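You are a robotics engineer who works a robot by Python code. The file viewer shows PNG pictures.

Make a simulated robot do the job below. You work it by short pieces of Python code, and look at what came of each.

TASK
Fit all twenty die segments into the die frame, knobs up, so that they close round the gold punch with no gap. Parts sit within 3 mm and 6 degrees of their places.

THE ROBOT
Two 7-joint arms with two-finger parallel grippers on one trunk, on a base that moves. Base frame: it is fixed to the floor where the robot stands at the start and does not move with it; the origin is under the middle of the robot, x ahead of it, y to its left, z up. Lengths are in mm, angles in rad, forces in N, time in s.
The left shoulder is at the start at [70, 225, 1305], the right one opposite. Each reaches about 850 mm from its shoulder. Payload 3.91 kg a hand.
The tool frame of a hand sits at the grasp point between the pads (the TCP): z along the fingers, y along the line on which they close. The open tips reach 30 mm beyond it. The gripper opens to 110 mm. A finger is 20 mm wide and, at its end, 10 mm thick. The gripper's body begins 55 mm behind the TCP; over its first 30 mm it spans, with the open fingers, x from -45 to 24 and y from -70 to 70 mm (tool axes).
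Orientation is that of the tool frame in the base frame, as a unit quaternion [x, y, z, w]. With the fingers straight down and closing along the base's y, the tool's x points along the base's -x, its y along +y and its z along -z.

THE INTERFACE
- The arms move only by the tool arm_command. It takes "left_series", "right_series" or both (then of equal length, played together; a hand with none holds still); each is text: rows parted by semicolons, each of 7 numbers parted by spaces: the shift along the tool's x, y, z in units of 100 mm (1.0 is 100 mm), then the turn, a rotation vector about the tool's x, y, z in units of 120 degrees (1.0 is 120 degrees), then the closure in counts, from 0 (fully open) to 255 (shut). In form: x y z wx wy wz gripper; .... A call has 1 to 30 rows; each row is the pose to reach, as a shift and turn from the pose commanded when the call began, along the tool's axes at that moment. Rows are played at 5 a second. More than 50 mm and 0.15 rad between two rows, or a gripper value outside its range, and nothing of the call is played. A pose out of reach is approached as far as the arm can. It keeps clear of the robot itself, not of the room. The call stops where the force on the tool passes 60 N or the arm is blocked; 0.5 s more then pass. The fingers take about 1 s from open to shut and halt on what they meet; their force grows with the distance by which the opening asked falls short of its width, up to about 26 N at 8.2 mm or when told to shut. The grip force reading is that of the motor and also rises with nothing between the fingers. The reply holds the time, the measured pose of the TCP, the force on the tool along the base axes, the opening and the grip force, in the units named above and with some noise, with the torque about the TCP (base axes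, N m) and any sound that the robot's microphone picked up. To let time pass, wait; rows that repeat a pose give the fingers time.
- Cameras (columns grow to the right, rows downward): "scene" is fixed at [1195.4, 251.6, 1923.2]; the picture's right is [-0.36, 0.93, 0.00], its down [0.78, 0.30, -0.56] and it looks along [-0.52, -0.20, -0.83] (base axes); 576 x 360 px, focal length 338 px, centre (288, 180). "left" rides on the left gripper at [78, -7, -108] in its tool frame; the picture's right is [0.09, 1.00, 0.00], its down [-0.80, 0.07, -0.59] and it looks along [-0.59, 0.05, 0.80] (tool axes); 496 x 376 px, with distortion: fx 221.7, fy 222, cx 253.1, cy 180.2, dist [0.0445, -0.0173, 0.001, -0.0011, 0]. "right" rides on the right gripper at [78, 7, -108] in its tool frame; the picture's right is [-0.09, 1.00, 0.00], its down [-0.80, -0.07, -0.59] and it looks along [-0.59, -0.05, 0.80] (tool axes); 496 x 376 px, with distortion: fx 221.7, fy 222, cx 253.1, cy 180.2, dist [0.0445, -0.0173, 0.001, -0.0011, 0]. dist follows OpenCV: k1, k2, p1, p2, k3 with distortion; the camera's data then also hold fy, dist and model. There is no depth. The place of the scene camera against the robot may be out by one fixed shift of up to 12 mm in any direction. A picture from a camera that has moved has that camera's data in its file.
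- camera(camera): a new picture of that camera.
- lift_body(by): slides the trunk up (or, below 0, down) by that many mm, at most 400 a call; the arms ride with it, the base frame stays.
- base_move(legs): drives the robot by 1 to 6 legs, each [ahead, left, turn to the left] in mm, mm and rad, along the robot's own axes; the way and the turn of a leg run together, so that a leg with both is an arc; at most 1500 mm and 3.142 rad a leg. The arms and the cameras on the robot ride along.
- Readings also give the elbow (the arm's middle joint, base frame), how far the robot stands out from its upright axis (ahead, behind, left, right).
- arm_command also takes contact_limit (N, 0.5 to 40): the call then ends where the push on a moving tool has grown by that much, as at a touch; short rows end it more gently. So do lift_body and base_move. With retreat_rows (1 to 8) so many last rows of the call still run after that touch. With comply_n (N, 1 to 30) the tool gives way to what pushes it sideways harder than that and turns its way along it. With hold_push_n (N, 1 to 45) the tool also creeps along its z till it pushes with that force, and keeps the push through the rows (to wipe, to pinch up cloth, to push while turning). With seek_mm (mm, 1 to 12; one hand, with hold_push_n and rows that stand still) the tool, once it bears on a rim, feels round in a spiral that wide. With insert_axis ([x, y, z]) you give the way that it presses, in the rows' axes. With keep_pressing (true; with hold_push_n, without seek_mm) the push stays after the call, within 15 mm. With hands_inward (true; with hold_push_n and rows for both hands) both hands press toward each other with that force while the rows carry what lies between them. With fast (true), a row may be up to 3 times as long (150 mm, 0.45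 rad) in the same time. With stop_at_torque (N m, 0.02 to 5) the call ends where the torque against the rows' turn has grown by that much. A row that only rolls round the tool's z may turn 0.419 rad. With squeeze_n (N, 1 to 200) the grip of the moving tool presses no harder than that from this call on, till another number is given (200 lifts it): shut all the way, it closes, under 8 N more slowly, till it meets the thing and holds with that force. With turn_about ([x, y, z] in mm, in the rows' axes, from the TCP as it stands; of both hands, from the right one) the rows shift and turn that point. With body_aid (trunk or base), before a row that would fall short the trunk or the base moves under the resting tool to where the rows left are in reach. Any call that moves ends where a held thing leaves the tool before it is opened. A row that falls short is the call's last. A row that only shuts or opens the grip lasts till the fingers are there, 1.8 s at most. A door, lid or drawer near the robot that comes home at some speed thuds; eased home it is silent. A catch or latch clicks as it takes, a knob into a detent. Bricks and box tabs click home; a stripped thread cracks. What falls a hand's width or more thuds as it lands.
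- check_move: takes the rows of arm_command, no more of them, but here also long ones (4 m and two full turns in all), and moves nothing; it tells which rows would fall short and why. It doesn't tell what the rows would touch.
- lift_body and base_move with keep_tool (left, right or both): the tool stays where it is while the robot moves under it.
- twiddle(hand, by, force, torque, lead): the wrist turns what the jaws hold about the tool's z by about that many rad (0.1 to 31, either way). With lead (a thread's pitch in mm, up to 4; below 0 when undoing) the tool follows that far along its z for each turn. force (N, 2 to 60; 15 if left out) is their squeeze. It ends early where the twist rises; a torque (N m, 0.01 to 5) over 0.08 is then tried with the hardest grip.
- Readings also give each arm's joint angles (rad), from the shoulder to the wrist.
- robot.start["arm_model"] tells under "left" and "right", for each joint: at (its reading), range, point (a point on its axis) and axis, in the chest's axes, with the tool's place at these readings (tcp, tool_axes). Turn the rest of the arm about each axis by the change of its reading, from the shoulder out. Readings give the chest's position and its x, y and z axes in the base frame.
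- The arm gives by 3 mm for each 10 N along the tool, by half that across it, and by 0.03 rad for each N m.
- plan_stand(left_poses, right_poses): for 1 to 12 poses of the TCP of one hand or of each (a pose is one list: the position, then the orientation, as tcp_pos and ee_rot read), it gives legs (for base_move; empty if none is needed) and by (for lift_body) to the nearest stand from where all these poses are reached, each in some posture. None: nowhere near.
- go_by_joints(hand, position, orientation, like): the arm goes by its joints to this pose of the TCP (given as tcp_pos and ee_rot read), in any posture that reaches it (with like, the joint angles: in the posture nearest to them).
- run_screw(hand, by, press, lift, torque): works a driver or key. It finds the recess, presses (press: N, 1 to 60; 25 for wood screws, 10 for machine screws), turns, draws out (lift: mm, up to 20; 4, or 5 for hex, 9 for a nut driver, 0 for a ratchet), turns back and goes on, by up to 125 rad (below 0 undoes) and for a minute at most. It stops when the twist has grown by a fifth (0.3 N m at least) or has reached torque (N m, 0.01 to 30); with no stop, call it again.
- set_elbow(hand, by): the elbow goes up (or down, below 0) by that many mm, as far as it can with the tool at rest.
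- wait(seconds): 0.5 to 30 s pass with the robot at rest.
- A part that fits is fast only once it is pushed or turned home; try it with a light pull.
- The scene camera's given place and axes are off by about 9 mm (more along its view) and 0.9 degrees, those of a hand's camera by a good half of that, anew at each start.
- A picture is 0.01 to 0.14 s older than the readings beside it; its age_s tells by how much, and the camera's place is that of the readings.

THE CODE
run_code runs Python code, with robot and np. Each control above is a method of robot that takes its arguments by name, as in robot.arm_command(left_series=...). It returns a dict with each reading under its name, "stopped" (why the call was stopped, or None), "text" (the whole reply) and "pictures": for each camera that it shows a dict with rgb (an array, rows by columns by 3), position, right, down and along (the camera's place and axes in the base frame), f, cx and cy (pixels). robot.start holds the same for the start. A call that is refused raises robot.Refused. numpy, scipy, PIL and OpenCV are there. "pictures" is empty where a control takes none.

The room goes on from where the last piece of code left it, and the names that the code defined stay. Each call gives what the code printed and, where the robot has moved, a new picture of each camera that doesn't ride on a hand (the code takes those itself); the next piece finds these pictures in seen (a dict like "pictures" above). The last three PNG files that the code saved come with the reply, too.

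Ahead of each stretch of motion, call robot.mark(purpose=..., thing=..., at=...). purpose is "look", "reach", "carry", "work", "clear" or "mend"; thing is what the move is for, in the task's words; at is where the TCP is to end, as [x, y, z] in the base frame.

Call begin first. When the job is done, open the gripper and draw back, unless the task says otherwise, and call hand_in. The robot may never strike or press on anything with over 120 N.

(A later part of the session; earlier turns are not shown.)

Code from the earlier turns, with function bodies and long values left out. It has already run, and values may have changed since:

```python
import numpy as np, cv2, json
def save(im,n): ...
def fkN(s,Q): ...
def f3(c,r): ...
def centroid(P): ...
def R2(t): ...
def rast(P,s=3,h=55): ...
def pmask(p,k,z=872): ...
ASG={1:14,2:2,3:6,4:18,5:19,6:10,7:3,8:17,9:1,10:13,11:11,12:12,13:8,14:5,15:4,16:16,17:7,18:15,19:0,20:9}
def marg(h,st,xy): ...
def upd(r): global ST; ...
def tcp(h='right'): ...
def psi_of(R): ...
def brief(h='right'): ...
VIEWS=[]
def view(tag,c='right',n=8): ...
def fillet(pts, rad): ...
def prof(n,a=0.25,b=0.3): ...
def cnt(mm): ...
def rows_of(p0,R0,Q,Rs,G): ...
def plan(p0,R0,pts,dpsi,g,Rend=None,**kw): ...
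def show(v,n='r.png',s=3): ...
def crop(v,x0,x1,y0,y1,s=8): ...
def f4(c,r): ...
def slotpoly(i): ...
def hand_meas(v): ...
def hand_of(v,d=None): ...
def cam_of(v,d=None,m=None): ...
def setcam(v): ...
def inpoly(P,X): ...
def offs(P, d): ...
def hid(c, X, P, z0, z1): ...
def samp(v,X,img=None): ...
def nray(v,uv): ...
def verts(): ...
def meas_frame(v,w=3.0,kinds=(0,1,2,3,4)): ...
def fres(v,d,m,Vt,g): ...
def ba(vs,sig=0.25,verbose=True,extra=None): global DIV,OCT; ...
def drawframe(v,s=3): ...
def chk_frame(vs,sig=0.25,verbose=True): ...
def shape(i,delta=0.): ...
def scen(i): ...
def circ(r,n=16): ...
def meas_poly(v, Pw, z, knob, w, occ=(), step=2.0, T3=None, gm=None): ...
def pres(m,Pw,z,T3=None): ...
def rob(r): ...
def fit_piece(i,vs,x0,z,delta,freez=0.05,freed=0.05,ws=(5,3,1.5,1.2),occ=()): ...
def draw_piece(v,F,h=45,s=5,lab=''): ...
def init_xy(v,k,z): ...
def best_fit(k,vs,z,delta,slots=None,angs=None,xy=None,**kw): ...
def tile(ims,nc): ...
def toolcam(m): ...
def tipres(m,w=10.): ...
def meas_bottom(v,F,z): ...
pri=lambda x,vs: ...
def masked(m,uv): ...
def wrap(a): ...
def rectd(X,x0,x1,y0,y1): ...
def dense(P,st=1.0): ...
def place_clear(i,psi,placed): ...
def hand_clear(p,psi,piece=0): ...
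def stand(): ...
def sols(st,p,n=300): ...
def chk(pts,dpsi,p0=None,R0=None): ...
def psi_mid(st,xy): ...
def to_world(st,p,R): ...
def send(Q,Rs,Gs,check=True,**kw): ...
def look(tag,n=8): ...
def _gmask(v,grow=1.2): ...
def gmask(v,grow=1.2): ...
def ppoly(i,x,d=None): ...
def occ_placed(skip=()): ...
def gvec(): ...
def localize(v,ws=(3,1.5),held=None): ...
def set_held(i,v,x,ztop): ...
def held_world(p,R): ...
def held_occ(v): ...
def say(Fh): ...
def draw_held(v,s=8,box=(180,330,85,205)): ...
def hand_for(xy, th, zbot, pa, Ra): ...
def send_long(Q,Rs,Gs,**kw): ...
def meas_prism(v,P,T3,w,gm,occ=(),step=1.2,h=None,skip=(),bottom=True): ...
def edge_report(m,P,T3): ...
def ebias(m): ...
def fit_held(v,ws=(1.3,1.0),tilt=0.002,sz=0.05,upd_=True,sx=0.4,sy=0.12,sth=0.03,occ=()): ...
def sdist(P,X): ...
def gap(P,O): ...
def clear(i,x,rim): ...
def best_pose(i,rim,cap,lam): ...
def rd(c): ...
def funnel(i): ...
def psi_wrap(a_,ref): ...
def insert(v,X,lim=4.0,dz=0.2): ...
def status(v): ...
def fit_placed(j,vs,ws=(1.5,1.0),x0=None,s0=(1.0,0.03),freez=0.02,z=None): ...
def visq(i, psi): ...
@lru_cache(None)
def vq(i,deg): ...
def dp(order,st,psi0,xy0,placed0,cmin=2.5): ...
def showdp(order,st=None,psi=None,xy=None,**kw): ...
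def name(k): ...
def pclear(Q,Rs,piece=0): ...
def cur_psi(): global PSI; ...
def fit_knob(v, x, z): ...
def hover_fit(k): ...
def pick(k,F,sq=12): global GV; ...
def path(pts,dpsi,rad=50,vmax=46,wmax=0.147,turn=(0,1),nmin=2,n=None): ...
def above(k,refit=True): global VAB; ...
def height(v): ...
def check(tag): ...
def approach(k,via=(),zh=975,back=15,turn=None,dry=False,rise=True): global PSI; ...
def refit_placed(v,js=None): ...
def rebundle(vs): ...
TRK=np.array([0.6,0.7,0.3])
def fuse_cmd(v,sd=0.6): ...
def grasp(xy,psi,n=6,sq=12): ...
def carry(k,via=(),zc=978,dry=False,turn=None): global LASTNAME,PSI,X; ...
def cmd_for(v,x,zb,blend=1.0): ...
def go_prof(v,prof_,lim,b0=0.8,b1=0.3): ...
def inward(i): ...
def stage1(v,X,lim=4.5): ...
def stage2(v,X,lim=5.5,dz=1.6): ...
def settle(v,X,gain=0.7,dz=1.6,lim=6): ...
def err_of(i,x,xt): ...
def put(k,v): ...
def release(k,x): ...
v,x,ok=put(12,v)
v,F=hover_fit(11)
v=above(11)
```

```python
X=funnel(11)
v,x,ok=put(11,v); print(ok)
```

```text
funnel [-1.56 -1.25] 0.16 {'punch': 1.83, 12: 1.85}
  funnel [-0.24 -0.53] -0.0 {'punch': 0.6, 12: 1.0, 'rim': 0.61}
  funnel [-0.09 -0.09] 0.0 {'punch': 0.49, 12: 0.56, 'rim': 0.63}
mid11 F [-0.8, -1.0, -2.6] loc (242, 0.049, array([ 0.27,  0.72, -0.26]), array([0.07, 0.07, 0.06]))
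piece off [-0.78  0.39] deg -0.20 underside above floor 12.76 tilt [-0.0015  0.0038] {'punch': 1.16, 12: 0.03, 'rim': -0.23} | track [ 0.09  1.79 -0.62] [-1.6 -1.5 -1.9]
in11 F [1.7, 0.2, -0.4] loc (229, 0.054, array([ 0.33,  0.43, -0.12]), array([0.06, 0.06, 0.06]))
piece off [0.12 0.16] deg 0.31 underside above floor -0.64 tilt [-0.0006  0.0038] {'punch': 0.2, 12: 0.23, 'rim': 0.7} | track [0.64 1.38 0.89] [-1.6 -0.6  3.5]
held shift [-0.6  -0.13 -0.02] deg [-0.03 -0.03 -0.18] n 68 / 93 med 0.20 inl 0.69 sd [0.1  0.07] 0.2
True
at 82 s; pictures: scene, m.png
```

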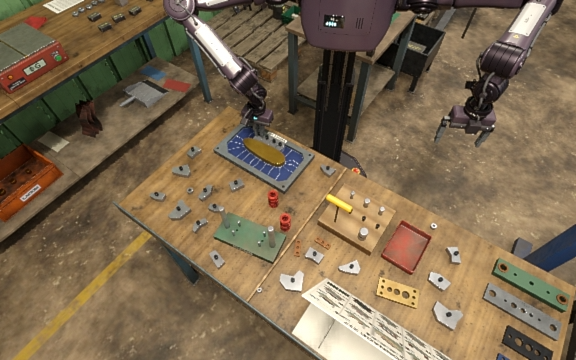

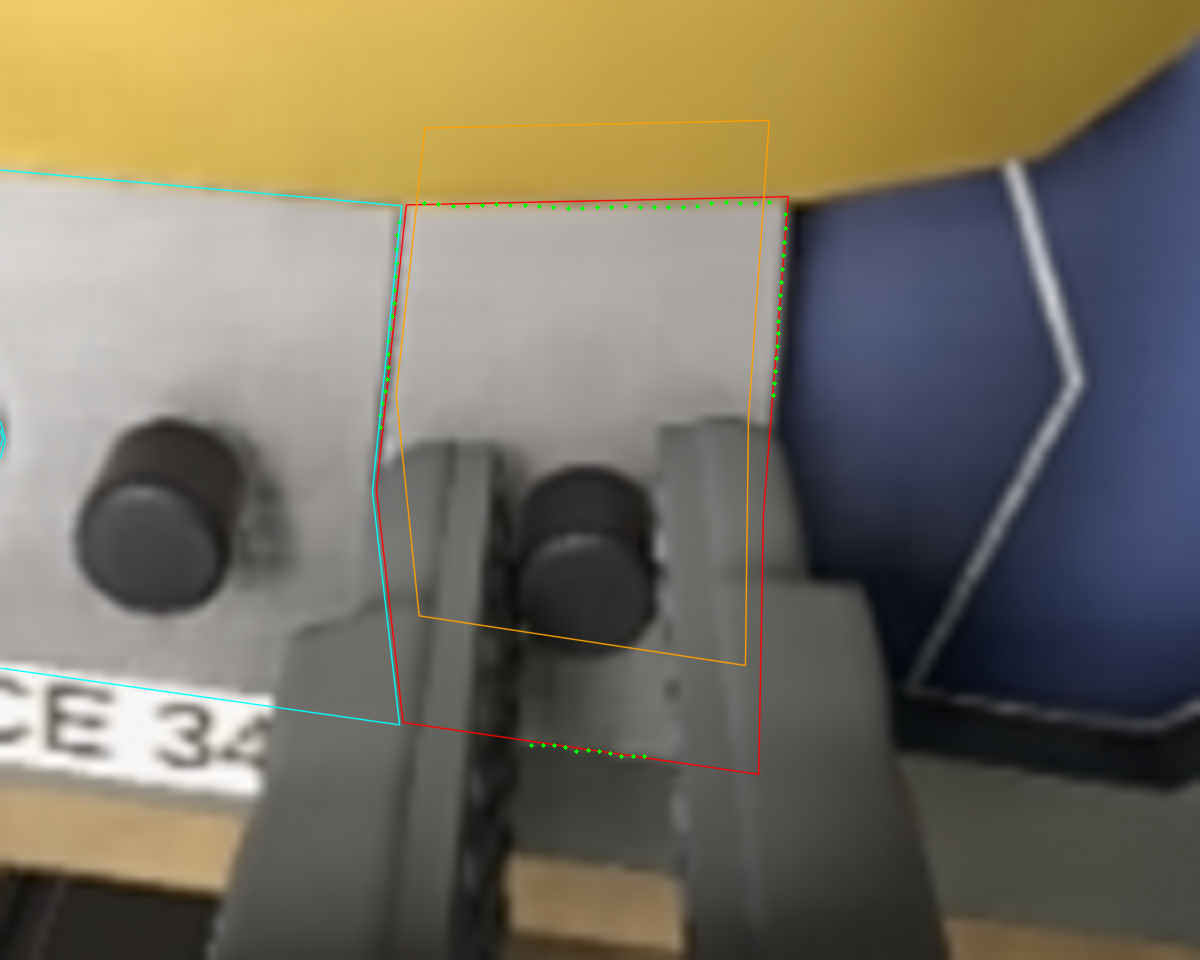

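```python
def upd_trk(n=10):
    global TRK
    T=[hand_of(w)[0]-w['cmd'][0] for w in VIEWS if w.get('fm') is not None and w['tag'][:3] in('abo','mid','set') or w['tag'][:2]=='in']
    TRK=np.mean(T[-n:],0); print('mean track',np.round(TRK,2))
def fetch(k,sq=12,ap={},ca={}):
    approach(k,**ap); v,F=hover_fit(k)
    assert F['inl']>0.7 and np.linalg.norm(F['kn'])<0.8,'check the outline'
    assert min(hand_clear(np.r_[F['x'][:2],z],cur_psi()) for z in (960,935,912))>12
    Fq=pick(k,F,sq); assert Fq is not None and np.abs(Fq['y'][:2]).max()<1.6 and abs(Fq['y'][5])<0.03
    carry(k,**ca); return above(k)
v2=release(11,x); upd_trk()
v=fetch(6)
```

```text
released gap 19.6 F [-0.1, -0.4, -0.2] track [ 0.53  1.54 -0.66]
  placed 11 was [0.12 0.16] 0.31 seen [-0.21  0.08] 0.61 sd [0.19 0.16] 0.36 n 33
mean track [0.41 1.03 0.05]
approach rows 13 clear 80.9 turn 66
t 86.8 stopped None tcp [ 676.8 -283.8  973.4] psi -113.9 lean [-0.0044 -0.0005] F [0.2, -0.4, 0.4] gap 24.4 gf 0.1 q [ 1.55  0.85 -2.14  1.1  -1.04  0.24 -2.21] chest z 1389.6
hover fit 6 [ 683.6 -272.3] moved [-0.  -0.4] turn -176.2 inset 0.40 inl 0.97 (flipped 0.13) n 75 knob [ 0.04 -0.32] 19 loc (224, 0.067, array([ 0.71, -0.2 ,  0.52]), array([0.2 , 0.22, 0.28]))
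t 90.2 stopped None tcp [ 682.3 -273.3  912.4] psi -113.9 lean [-0.0028  0.0006] F [0.7, 0.2, 0.8] gap 12.8 gf 8.7 q [ 1.39  0.72 -2.13  0.91 -0.92  0.28 -2.2 ] chest z 1389.6
held shift [ 0.51 -0.09 -0.  ] deg [-0.04  0.03  0.14] n 132 / 132 med 0.21 inl 0.84 sd [0.09 0.07] 0.13
e0b n26 f0.26 -0.29(0.10) s21 | e0t n20 f0.26 +0.02(0.12) s62 | e1b n32 f0.43 -0.43(0.13) s23 | e1t n32 f0.43 -0.02(0.11) s88 | e2t n14 f-0.12 +0.09(0.17) s23 | e3t n5 f-0.59 +0.01(0.06) s57 | e5t n3 f-0.50 +0.11(0.02) s54
in hand [ 0.98  0.06 35.51] before [ 0.46  0.23 35.52] loc (32, 0.052, array([ 0.4 , -0.08, -0.45]), array([0.48, 0.24, 0.36])) track [ 0.08  0.67 -0.62]
  funnel [-1.42 -1.24] 0.52 {'punch': 1.84, 11: 1.89}
  funnel [-0.21 -0.8 ] -0.0 {'punch': 0.68, 11: 1.14, 'rim': 0.7}
  funnel [-0.1  -0.15] 0.05 {'punch': 0.5, 11: 0.52, 'rim': 0.64}
carry rows 27 turn -176 clear 52.3 knobs 13.0 fingers 8.9
t 96.4 stopped None tcp [ 374.1 -219.7  952.5] psi 70.4 lean [-0.0049 -0.0035] F [0.4, 0.3, -1.7] gap 12.7 gf 12.9 q [ 1.07  1.44 -1.81  2.22 -0.98 -0.48  1.19] chest z 1393.9
loc (275, 0.04, array([0.93, 0.89, 0.03]), array([0.08, 0.09, 0.16]))
  neighbour 11 was [-0.21  0.08] 0.61 seen [-0.12  0.05] 0.72 sd [0.19 0.39] 0.65 ['e2t n7 f-0.09 +0.03(0.04) s133']
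held shift [-0.05  0.13 -0.  ] deg [ 0.   -0.02 -0.11] n 124 / 132 med 0.20 inl 0.82 sd [0.08 0.07] 0.16
e0b n23 f0.26 -0.18(0.13) s24 | e0t n20 f0.26 -0.24(0.26) s98 | e1b n31 f0.43 -0.35(0.05) s20 | e1t n31 f0.43 -0.08(0.29) s25 | e2t n14 f-0.12 +0.31(0.11) s45 | e3t n5 f-0.59 -0.13(0.22) s33
piece off [-2.26 -1.28] deg 0.64 underside above floor 27.73 tilt [0.0065 0.0011] {'punch': 2.66, 11: 1.93, 'rim': -1.23} | track [-0.15  1.    0.19] [-2.5  5.2  4.1]
at 96 s; pictures: scene, h.png, g.png, m.png
```

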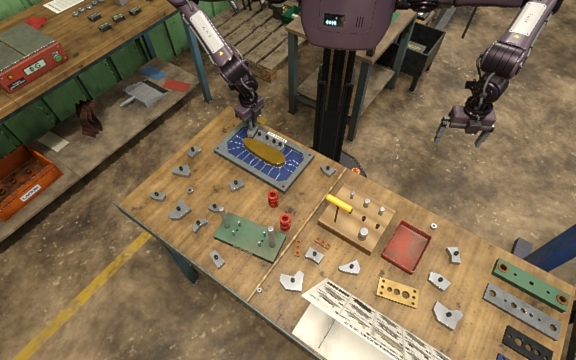

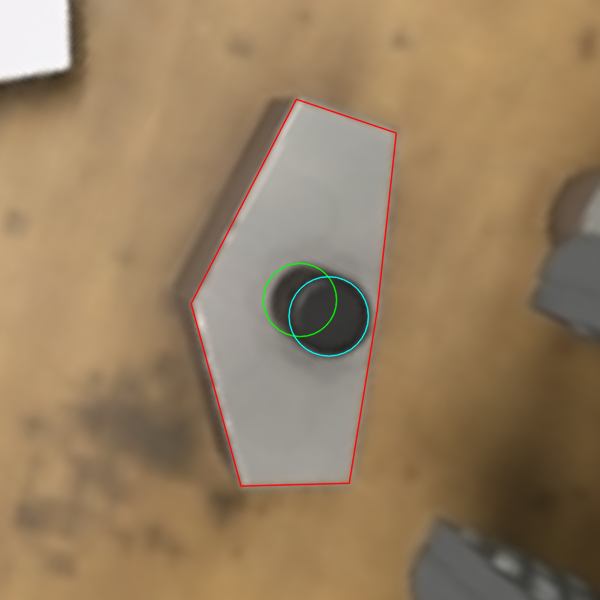

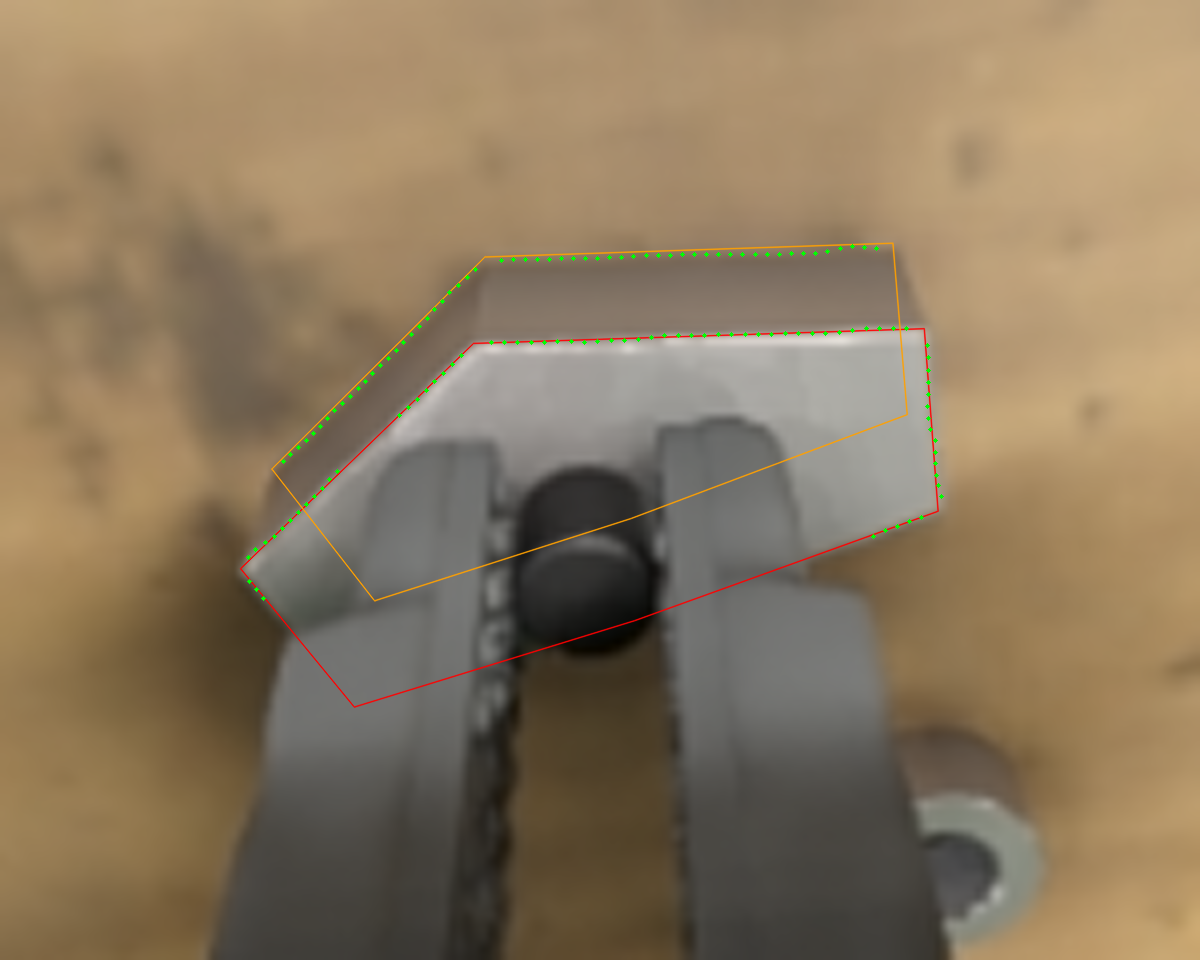

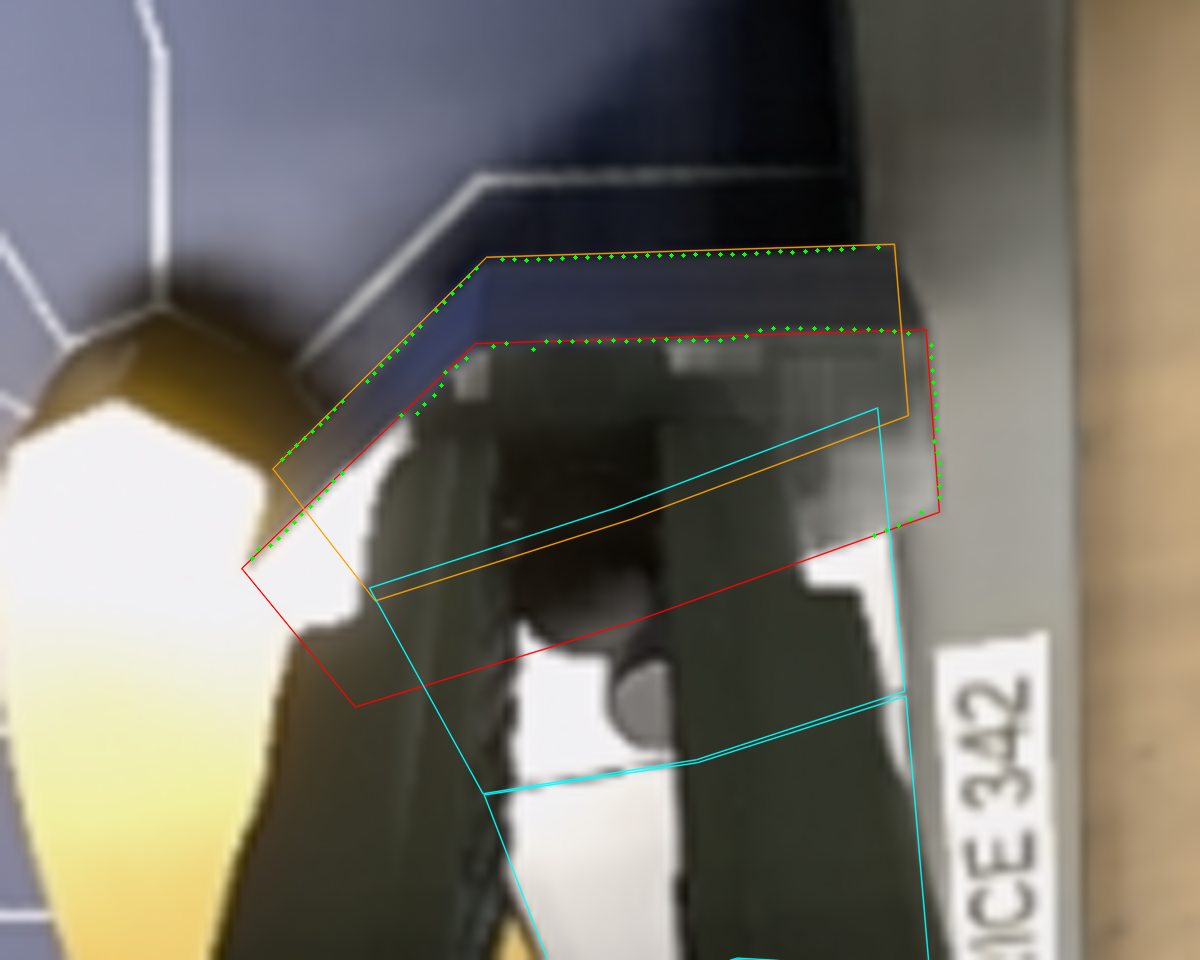

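```python
def finish(k,v):
    global X
    X=funnel(ASG[k]); v,x,ok=put(k,v); assert ok,'not seated'
    assert err_of(ASG[k],x,np.r_[scen(ASG[k]),0])<1.5
    save(draw_held(v),'s.png'); release(k,x); upd_trk()
finish(6,v)
v=fetch(2)
```

```text
funnel [-1.43 -1.29] 0.56 {'punch': 1.85, 11: 1.88}
  funnel [-0.21 -0.82] -0.0 {'punch': 0.69, 11: 1.08, 'rim': 0.7}
  funnel [-0.09 -0.17] 0.09 {'punch': 0.49, 11: 0.48, 'rim': 0.65}
mid10 F [-0.2, -0.5, -2.8] loc (245, 0.053, array([0.53, 1.06, 0.03]), array([0.07, 0.08, 0.16]))
piece off [-0.23 -1.22] deg 0.07 underside above floor 13.05 tilt [0.0067 0.0023] {'punch': 0.73, 11: 1.52, 'rim': 0.79} | track [ 0.29  0.66 -0.37] [-3.7  5.3  5.3]
STOPPED stopped in row 7 (right hand): the force on the tool changed by as much as was asked; the commanded pose now lies on the row's line, as far along as the tool got
in10 F [-0.5, 0.0, -1.7] loc (215, 0.054, array([0.35, 0.35, 0.44]), array([0.07, 0.07, 0.17]))
piece off [ 0.25 -0.38] deg -0.18 underside above floor -0.36 tilt [ 0.0023 -0.0019] {'punch': 0.16, 11: 0.53, 'rim': 1.0} | track [0.54 0.5  0.35] [0.4 1.  0.6]
held shift [ 0.12 -0.01  0.  ] deg [-0.03 -0.03  0.3 ] n 122 / 132 med 0.12 inl 0.82 sd [0.07 0.07] 0.15
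released gap 19.3 F [-0.4, 0.9, -0.8] track [0.   0.29 0.26]
  placed 10 was [ 0.25 -0.38] -0.18 seen [ 0.2  -0.36] 0.1 sd [0.12 0.11] 0.2 n 60
mean track [ 0.36  0.96 -0.02]
approach rows 11 clear 243.5 turn -49
t 104.1 stopped None tcp [ 544.8 -402.5  977.2] psi 20.4 lean [-0.0046  0.0032] F [0.8, 0.0, -0.1] gap 24.0 gf 0.2 q [ 1.13  1.43 -1.57  1.48 -1.13 -0.02  1.47] chest z 1392.5
hover fit 2 [ 531.2 -407.9] moved [-0.1  0.1] turn 179.6 inset 0.35 inl 0.96 (flipped 0.37) n 76 knob [-0.02 -0.18] 19 loc (163, 0.048, array([ 0.42, -0.  ,  0.2 ]), array([0.18, 0.14, 0.29]))
t 107.3 stopped None tcp [ 530.9 -408.2  914.2] psi 19.9 lean [ 0.0003 -0.002 ] F [0.2, -1.0, 0.0] gap 12.8 gf 8.7 q [ 1.04  1.36 -1.69  1.4  -0.92 -0.01  1.47] chest z 1394.5
held shift [-0.48  0.09 -0.  ] deg [-0.03 -0.01 -0.04] n 91 / 118 med 0.18 inl 0.88 sd [0.09 0.09] 0.18
e1t n18 f0.18 -0.33(0.19) s32 | e2b n23 f0.32 -0.13(0.35) s20 | e2t n28 f0.32 -0.01(0.12) s98 | e3t n9 f-0.47 +0.03(0.08) s58 | e4t n7 f-0.32 -0.06(0.06) s82 | e5t n6 f-0.64 +0.43(0.10) s80
in hand [-0.2   0.24 36.78] before [ 0.29  0.64 36.78] loc None track [0.82 0.54 0.64]
  funnel [ 1.4  -0.43] 0.0 {'punch': 1.86}
  funnel [ 0.13 -0.06] -0.0 {'punch': 0.54, 'rim': 0.56}
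  funnel [ 0.09 -0.02] -0.0 {'punch': 0.49, 'rim': 0.61}
carry rows 28 turn 179 clear 117.4 knobs 63.2 fingers 5.1
t 113.2 stopped None tcp [ 507.4 -137.6  954. ] psi -160.3 lean [-0.0043  0.0013] F [0.1, -0.3, -1.8] gap 12.8 gf 12.8 q [ 1.3   0.98 -1.83  1.83 -1.13 -0.26 -0.9 ] chest z 1393.1
loc (434, 0.044, array([-0.07,  0.16,  0.  ]), array([0.07, 0.06, 0.06]))
held shift [0.13 0.02 0.  ] deg [-0.    0.    0.13] n 118 / 118 med 0.10 inl 0.92 sd [0.08 0.07] 0.15
e1b n21 f0.18 -0.30(0.07) s19 | e1t n19 f0.18 -0.10(0.05) s60 | e2b n28 f0.32 -0.17(0.12) s45 | e2t n28 f0.32 -0.09(0.16) s34 | e3t n9 f-0.47 +0.08(0.37) s45 | e4t n7 f-0.31 +0.02(0.16) s14 | e5t n6 f-0.64 +0.45(0.05) s11
piece off [0.78 0.15] deg 0.16 underside above floor 28.14 tilt [0.0027 0.0023] {'punch': 1.07, 'rim': -0.07} | track [-0.26  1.53  0.54] [-0.5  3.3  0.4]
at 113 s; pictures: scene, h.png, g.png, m.png
```

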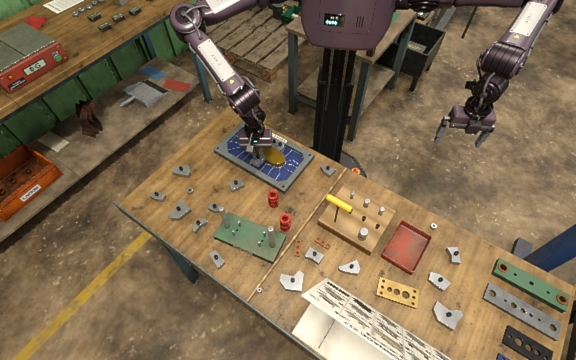

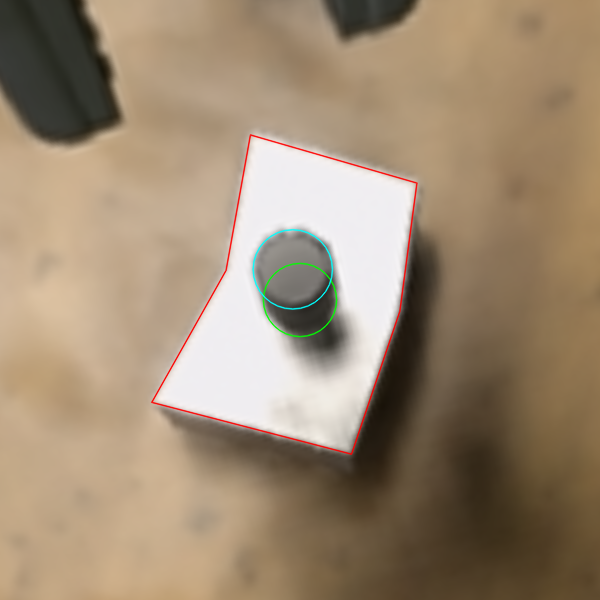

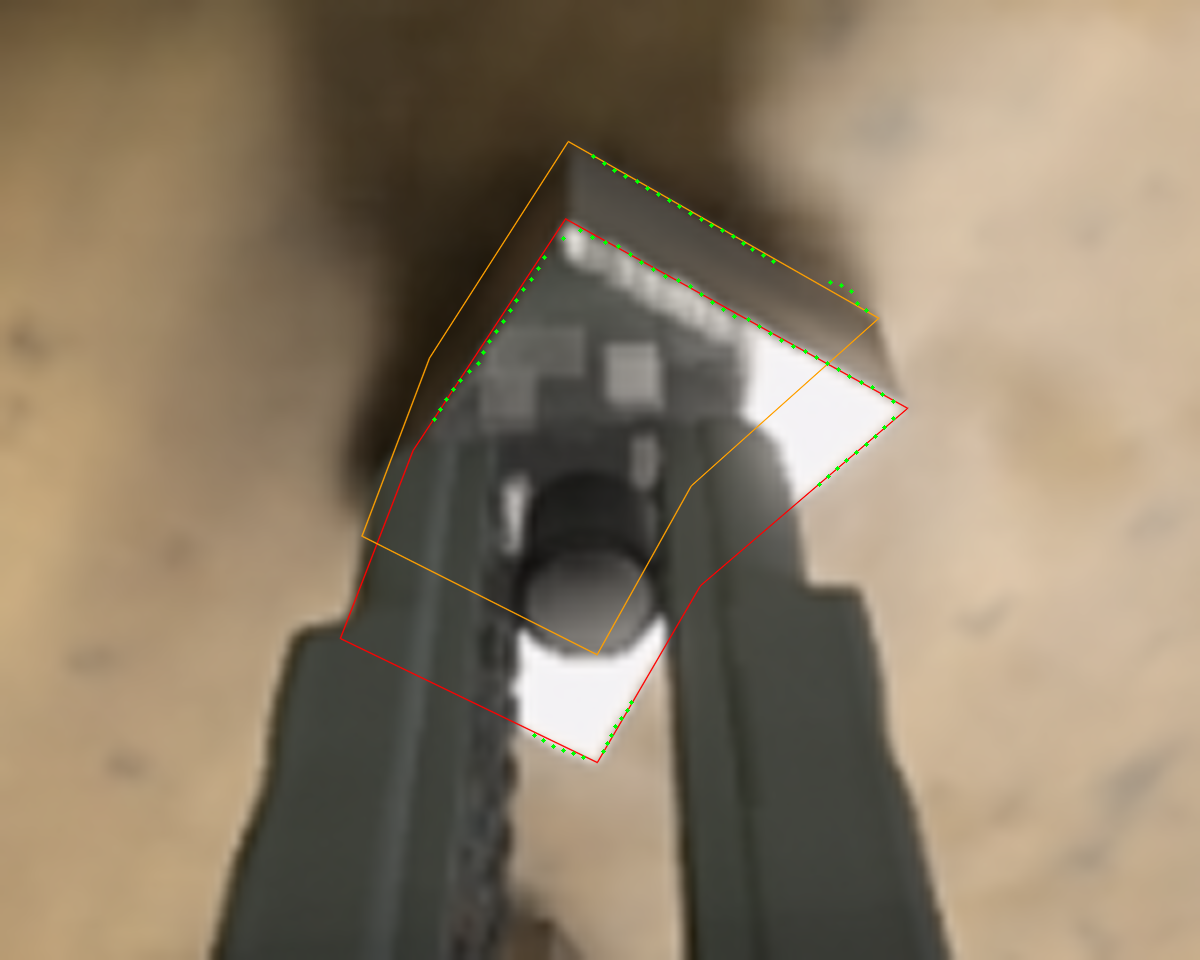

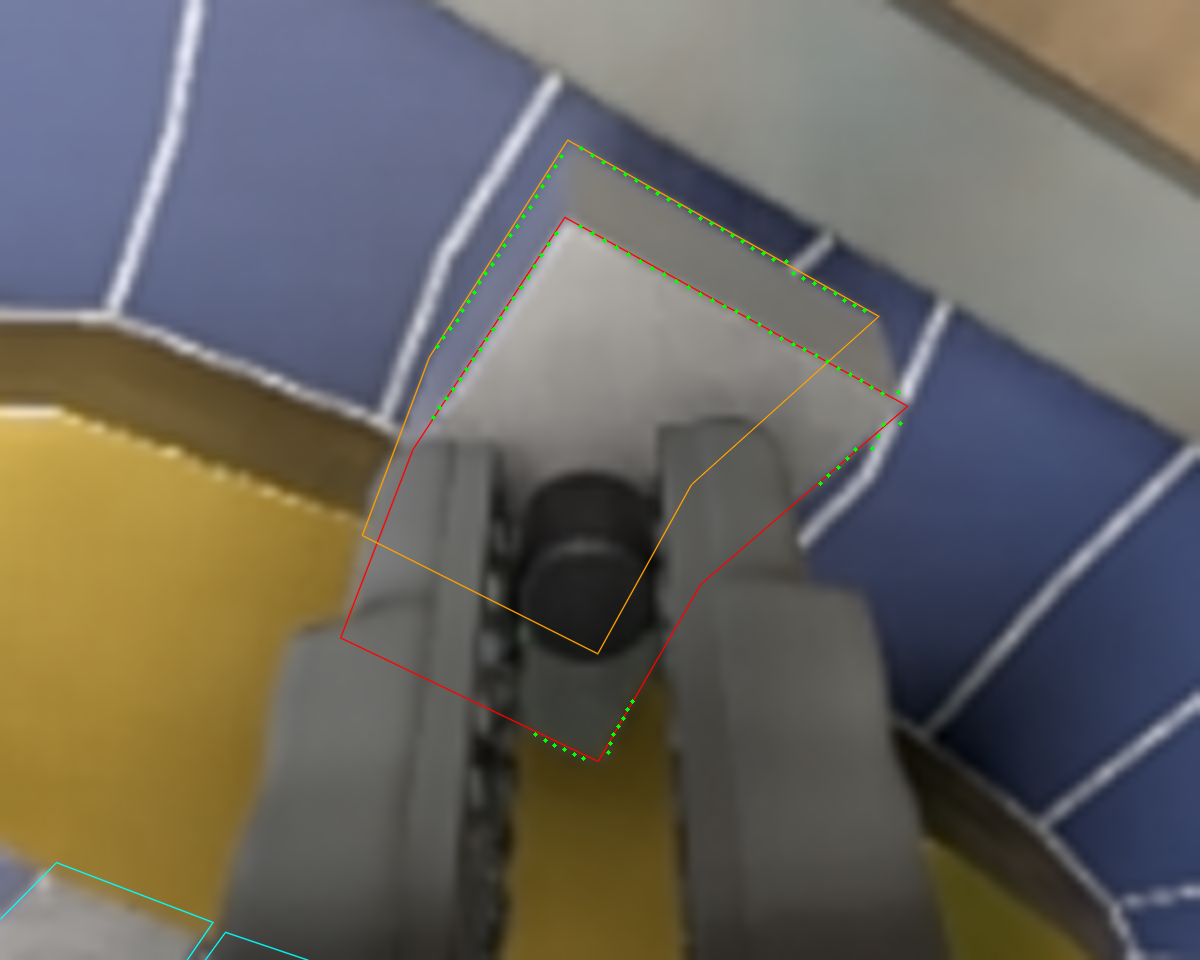

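```python
finish(2,v)
v=fetch(7)
```

```text
funnel [ 1.4  -0.43] 0.0 {'punch': 1.86}
  funnel [ 0.13 -0.06] -0.0 {'punch': 0.54, 'rim': 0.56}
  funnel [ 0.09 -0.02] -0.0 {'punch': 0.49, 'rim': 0.61}
mid2 F [1.6, -0.5, -2.5] loc (391, 0.046, array([-0.74,  0.67, -0.09]), array([0.07, 0.05, 0.05]))
piece off [ 0.12 -0.1 ] deg 0.17 underside above floor 14.19 tilt [0.0009 0.0031] {'punch': 0.5, 'rim': 0.5} | track [0.15 1.06 0.78] [-1.4  1.4  3.5]
in2 F [1.0, -0.6, 1.2] loc (352, 0.051, array([-0.36,  0.68,  0.28]), array([0.06, 0.05, 0.05]))
piece off [-0.03 -0.4 ] deg -0.30 underside above floor -0.07 tilt [0.001  0.0046] {'punch': 0.4, 'rim': 0.55} | track [0.17 0.67 1.83] [-2.8  1.6 -1.8]
held shift [ 0.17 -0.06 -0.  ] deg [ 0.04 -0.01  0.54] n 88 / 118 med 0.17 inl 0.94 sd [0.1  0.07] 0.15
released gap 22.9 F [-0.4, 0.3, -0.1] track [0.34 0.68 2.08]
  placed 2 was [-0.03 -0.4 ] -0.3 seen [ 0.05 -0.44] 0.36 sd [0.12 0.1 ] 0.17 n 61
mean track [0.22 1.11 0.26]
approach rows 11 clear 43.4 turn -14
t 121.3 stopped None tcp [ 716.5 -210.6  977.1] psi -174.7 lean [0.002  0.0001] F [0.0, 0.5, -0.2] gap 24.0 gf 0.1 q [ 1.37  0.63 -1.78  0.8  -1.22  0.1  -1.25] chest z 1393.5
few frame points
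hover fit 7 [ 730.6 -211.5] moved [-0.3 -1.8] turn -110.7 inset 0.30 inl 0.96 (flipped 0.54) n 56 knob [ 0.27 -0.25] 19 loc None
t 124.8 stopped None tcp [ 732.5 -211.7  912.2] psi -174.6 lean [-0.0018 -0.0041] F [0.3, -1.1, 1.5] gap 12.7 gf 8.5 q [ 1.24  0.3  -2.1   0.25 -1.04  0.48 -1.29] chest z 1393.3
held shift [-1.26  0.08 -0.01] deg [ 0.    0.03 -0.08] n 64 / 65 med 0.18 inl 0.95 sd [0.09 0.1 ] 0.25
e2t n4 f-0.23 +0.25(0.03) s43 | e3b n20 f0.45 -0.27(0.06) s30 | e3t n6 f0.45 -0.24(0.14) s95 | e4b n20 f0.48 -0.33(0.06) s28 | e4t n7 f0.48 +0.10(0.13) s46 | e5t n7 f-0.15 +0.24(0.20) s24
in hand [-2.79  0.23 35.92] before [-1.540e+00  1.000e-02  3.592e+01] loc None track [ 1.8   1.36 -0.22]
  funnel [ 0.74 -2.19] -0.0 {'punch': 1.81, 2: 1.8}
  funnel [-0.08 -0.73] -0.0 {'punch': 0.57, 2: 0.75, 'rim': 0.59}
  funnel [ 0.01 -0.27] 0.13 {'punch': 0.48, 2: 0.33, 'rim': 0.61}
carry rows 20 turn -111 clear 10.3 knobs 10.0 fingers 2.6
t 129.1 stopped None tcp [ 498.5 -167.4  952.4] psi 74.9 lean [-0.0016 -0.0012] F [-0.1, 0.4, -1.0] gap 12.6 gf 12.5 q [ 1.08  1.1  -1.57  1.86 -1.2  -0.33  1.16] chest z 1392.1
loc (165, 0.056, array([-0.54,  0.31,  0.91]), array([0.09, 0.08, 0.12]))
  neighbour 2 was [ 0.05 -0.44] 0.36 seen [ 0.05 -0.44] 0.36 sd [0.39 0.27] 0.67 ['e1t n2 f-0.72 +0.05(0.02) s137']
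held shift [-0.14  0.09 -0.01] deg [ 0.    0.01 -0.15] n 62 / 65 med 0.11 inl 0.98 sd [0.08 0.08] 0.25
e2t n4 f-0.22 +0.03(0.08) s73 | e3b n19 f0.45 -0.26(0.15) s26 | e3t n6 f0.45 -0.20(0.05) s25 | e4b n18 f0.48 -0.18(0.06) s18 | e4t n7 f0.48 -0.16(0.11) s23 | e5t n8 f-0.15 +0.27(0.10) s97
piece off [ 1.5  -1.29] deg -0.06 underside above floor 27.89 tilt [0.0011 0.0021] {'punch': 2.23, 2: 0.64, 'rim': -1.09} | track [1.14 1.86 0.56] [-0.3  2.9  1.6]
at 129 s; pictures: scene, h.png, g.png, m.png
```

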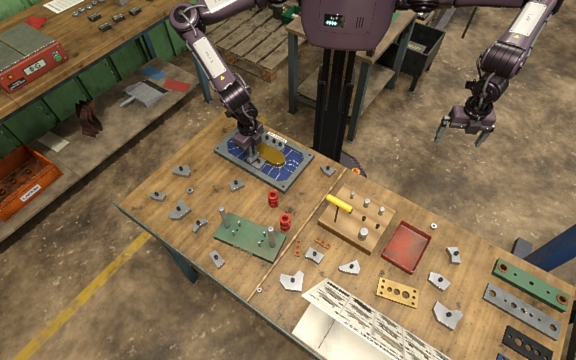

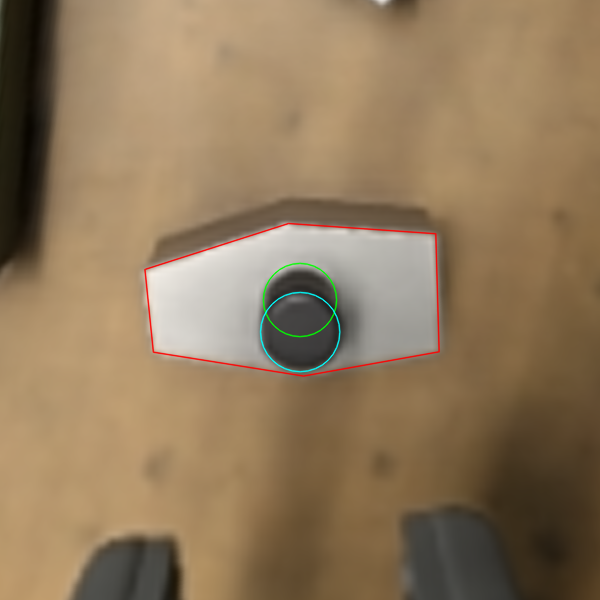

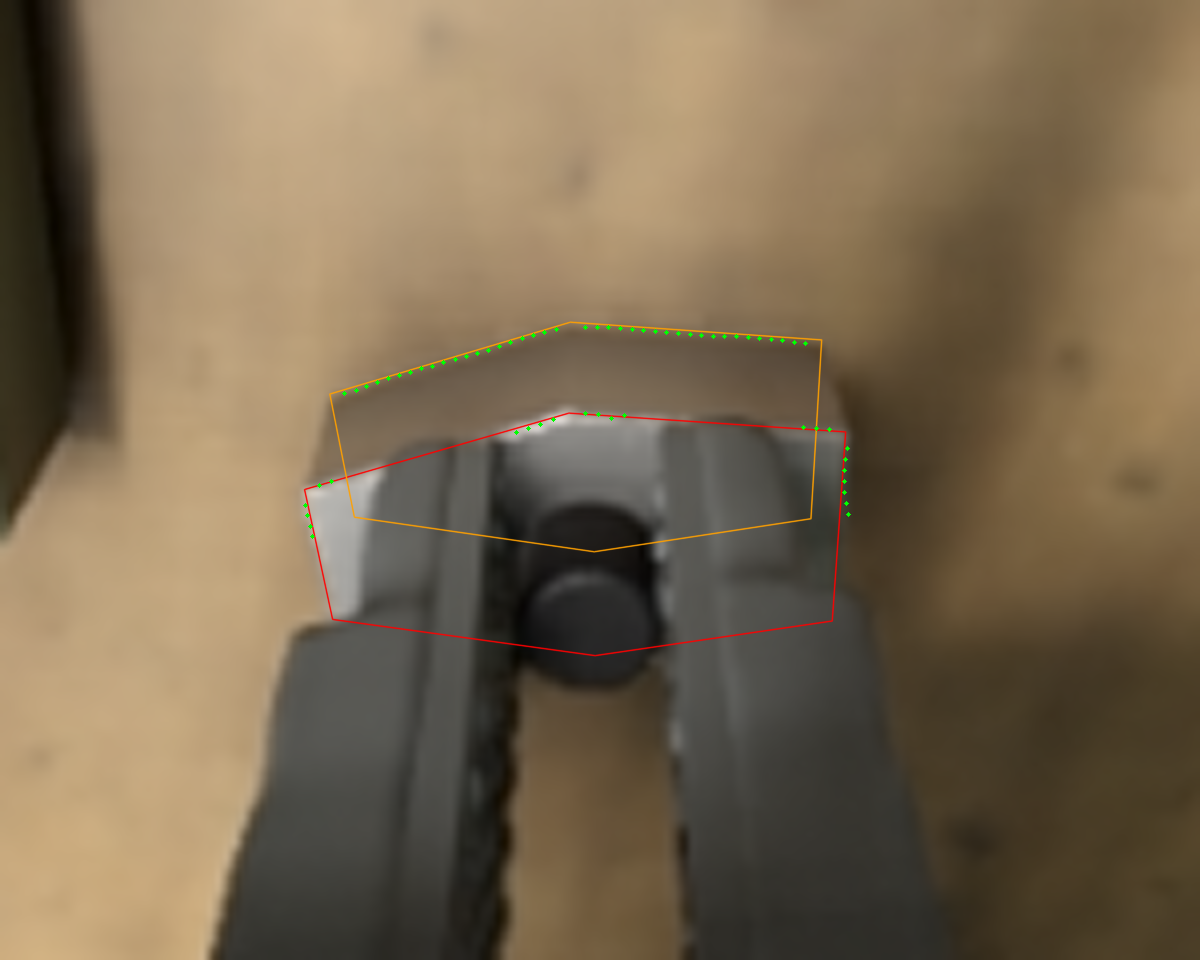

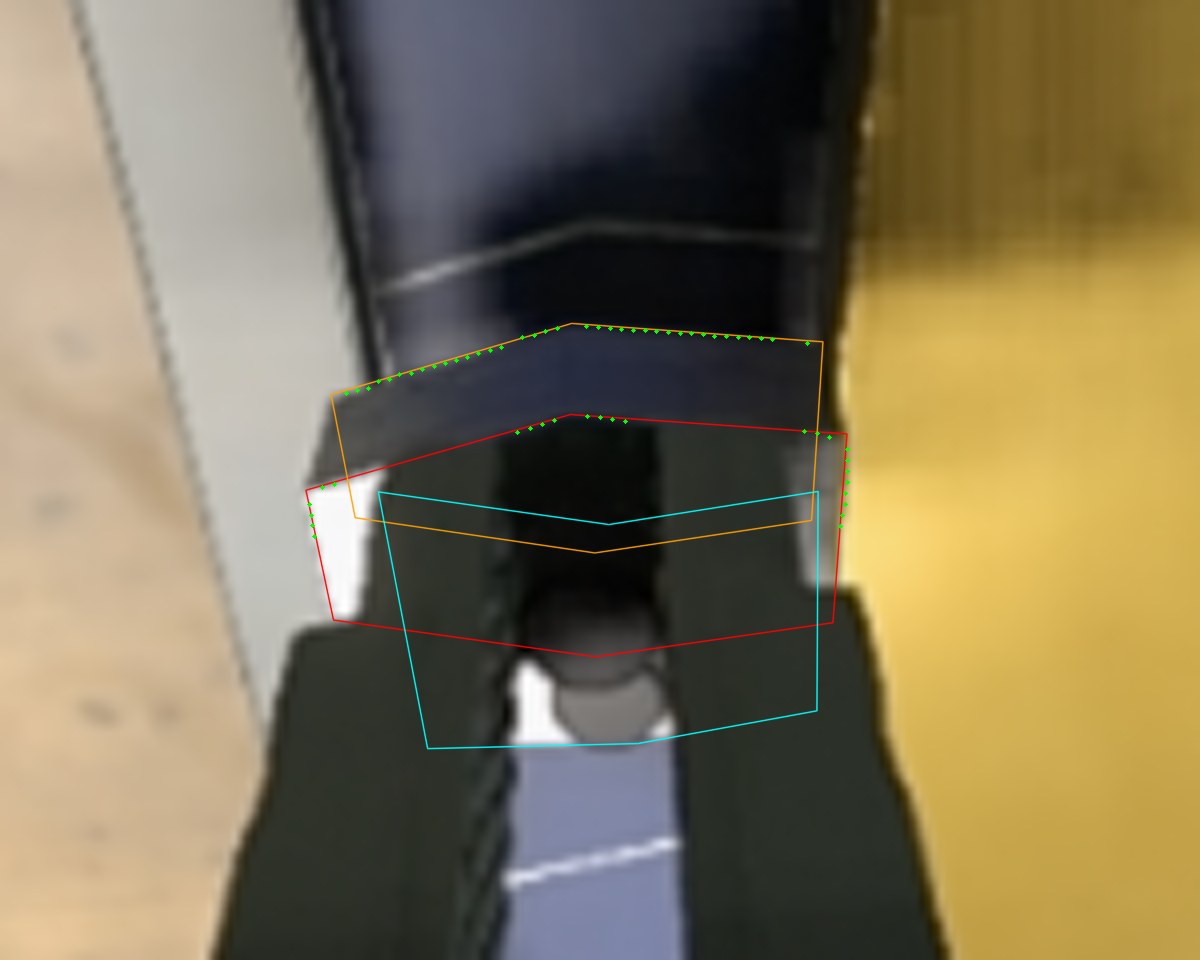

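```python
REL=cnt(18.5)
finish(7,v)
v=fetch(9)
```

```text
funnel [ 0.74 -2.19] -0.0 {'punch': 1.81, 2: 1.8}
  funnel [-0.08 -0.73] -0.0 {'punch': 0.57, 2: 0.75, 'rim': 0.59}
  funnel [ 0.01 -0.27] 0.14 {'punch': 0.47, 2: 0.33, 'rim': 0.61}
mid3 F [0.5, 0.2, -1.0] loc (143, 0.062, array([ 0.78, -0.01,  0.98]), array([0.08, 0.06, 0.12]))
piece off [-0.28 -0.22] deg -0.03 underside above floor 14.09 tilt [0.0016 0.0031] {'punch': 0.2, 2: 0.27, 'rim': 0.91} | track [0.22 1.82 0.91] [-1.3  3.4  1.1]
STOPPED stopped in row 7 (right hand): the force on the tool changed by as much as was asked; the commanded pose now lies on the row's line, as far along as the tool got
in3 F [-0.6, 0.3, -1.9] loc (96, 0.068, array([-0.01,  0.69,  0.05]), array([0.09, 0.07, 0.19]))
piece off [-0.   -0.55] deg -0.02 underside above floor -0.20 tilt [0.0002 0.0018] {'punch': 0.58, 2: 0.55, 'rim': 0.56} | track [0.15 1.14 0.42] [-0.   2.  -1.6]
held shift [-0.02  0.03 -0.  ] deg [ 0.    0.   -0.11] n 37 / 65 med 0.18 inl 0.76 sd [0.09 0.12] 0.34
released gap 18.5 F [1.5, 0.1, 0.3] track [0.42 1.54 0.47]
mean track [0.29 1.16 0.61]
approach rows 8 clear 98.8 turn 23
t 136.2 stopped None tcp [ 614.  -168.8  977.2] psi 97.7 lean [-0.0015  0.0013] F [-0.4, 0.2, -0.6] gap 24.5 gf 0.0 q [ 1.21  0.89 -1.53  1.42 -1.3  -0.18  0.57] chest z 1392.1
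hover fit 9 [ 616.1 -183. ] moved [-0.2 -0.6] turn 32.6 inset 0.41 inl 0.90 (flipped 0.48) n 80 knob [-0.09 -0.1 ] 19 loc (154, 0.06, array([ 0.3 ,  1.27, -0.06]), array([0.16, 0.17, 0.2 ]))
t 139.2 stopped None tcp [ 616.8 -185.   912.9] psi 97.7 lean [-0.0028 -0.0002] F [-1.0, -0.5, 2.0] gap 12.6 gf 8.6 q [ 1.13  0.84 -1.6   1.27 -1.13 -0.17  0.47] chest z 1392.6
held shift [0.21 0.1  0.01] deg [-0.01  0.03 -0.05] n 103 / 138 med 0.11 inl 0.90 sd [0.08 0.09] 0.16
e0t n10 f-0.48 -0.04(0.07) s32 | e1t n7 f-0.54 -0.19(0.12) s34 | e2b n31 f0.26 -0.22(0.05) s50 | e2t n31 f0.26 -0.14(0.17) s77 | e3b n1 f0.21 -0.25(0.00) s13 | e3t n16 f0.21 -0.22(0.20) s22 | e4b n2 f0.29 -0.14(0.10) s13 | e4t n4 f0.29 -0.34(0.18) s57 | e5t n1 f-0.55 +0.77(0.00) s19
in hand [-0.85  0.25 36.65] before [-1.07  0.95 36.64] loc (69, 0.048, array([0.5 , 0.3 , 0.32]), array([0.21, 0.16, 0.27])) track [1.45 0.24 0.5 ]
  funnel [1.57 0.67] 0.0 {'punch': 1.84, 2: 1.92}
  funnel [0.2  0.23] -0.0 {'punch': 0.56, 2: 1.15, 'rim': 0.57}
  funnel [0.1 0. ] -0.0 {'punch': 0.5, 2: 0.9, 'rim': 0.61}
carry rows 9 turn 33 clear 94.4 knobs 10.6 fingers 4.5
t 141.6 stopped None tcp [ 516.6 -105.6  953.4] psi 130.5 lean [-0.0017 -0.0036] F [-0.7, 0.2, -2.3] gap 12.6 gf 12.8 q [ 1.17  0.89 -1.64  1.76 -1.23 -0.32  0.32] chest z 1393.2
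loc (166, 0.037, array([-0.01,  0.57,  0.25]), array([0.11, 0.1 , 0.08]))
  neighbour 2 was [ 0.05 -0.44] 0.36 seen [-0.06 -0.64] 0.35 sd [0.13 0.11] 0.18 ['e0t n17 f-0.23 +0.17(0.15) s71 | e1t n12 f-0.16 -0.09(0.12) s34 | e2t n28 f0.23 -0.15(0.06) s142']
held shift [-0.05 -0.1  -0.01] deg [-0.04  0.02  0.13] n 136 / 137 med 0.16 inl 0.98 sd [0.08 0.07] 0.13
e0t n10 f-0.48 +0.20(0.16) s59 | e1t n7 f-0.54 +0.15(0.04) s65 | e2b n31 f0.26 -0.17(0.06) s34 | e2t n31 f0.26 -0.05(0.11) s71 | e3b n21 f0.22 -0.00(0.06) s40 | e3t n17 f0.22 -0.31(0.09) s70 | e4b n14 f0.30 -0.19(0.15) s36 | e4t n4 f0.30 -0.42(0.19) s145 | e5t n1 f-0.55 +0.60(0.00) s35
piece off [1.9  1.72] deg 0.30 underside above floor 27.46 tilt [0.0014 0.003 ] {'punch': 1.93, 2: 3.17, 'rim': -0.79} | track [0.66 2.22 0.47] [-3.2  2.2  3. ]
at 142 s; pictures: scene, h.png, g.png, m.png
```

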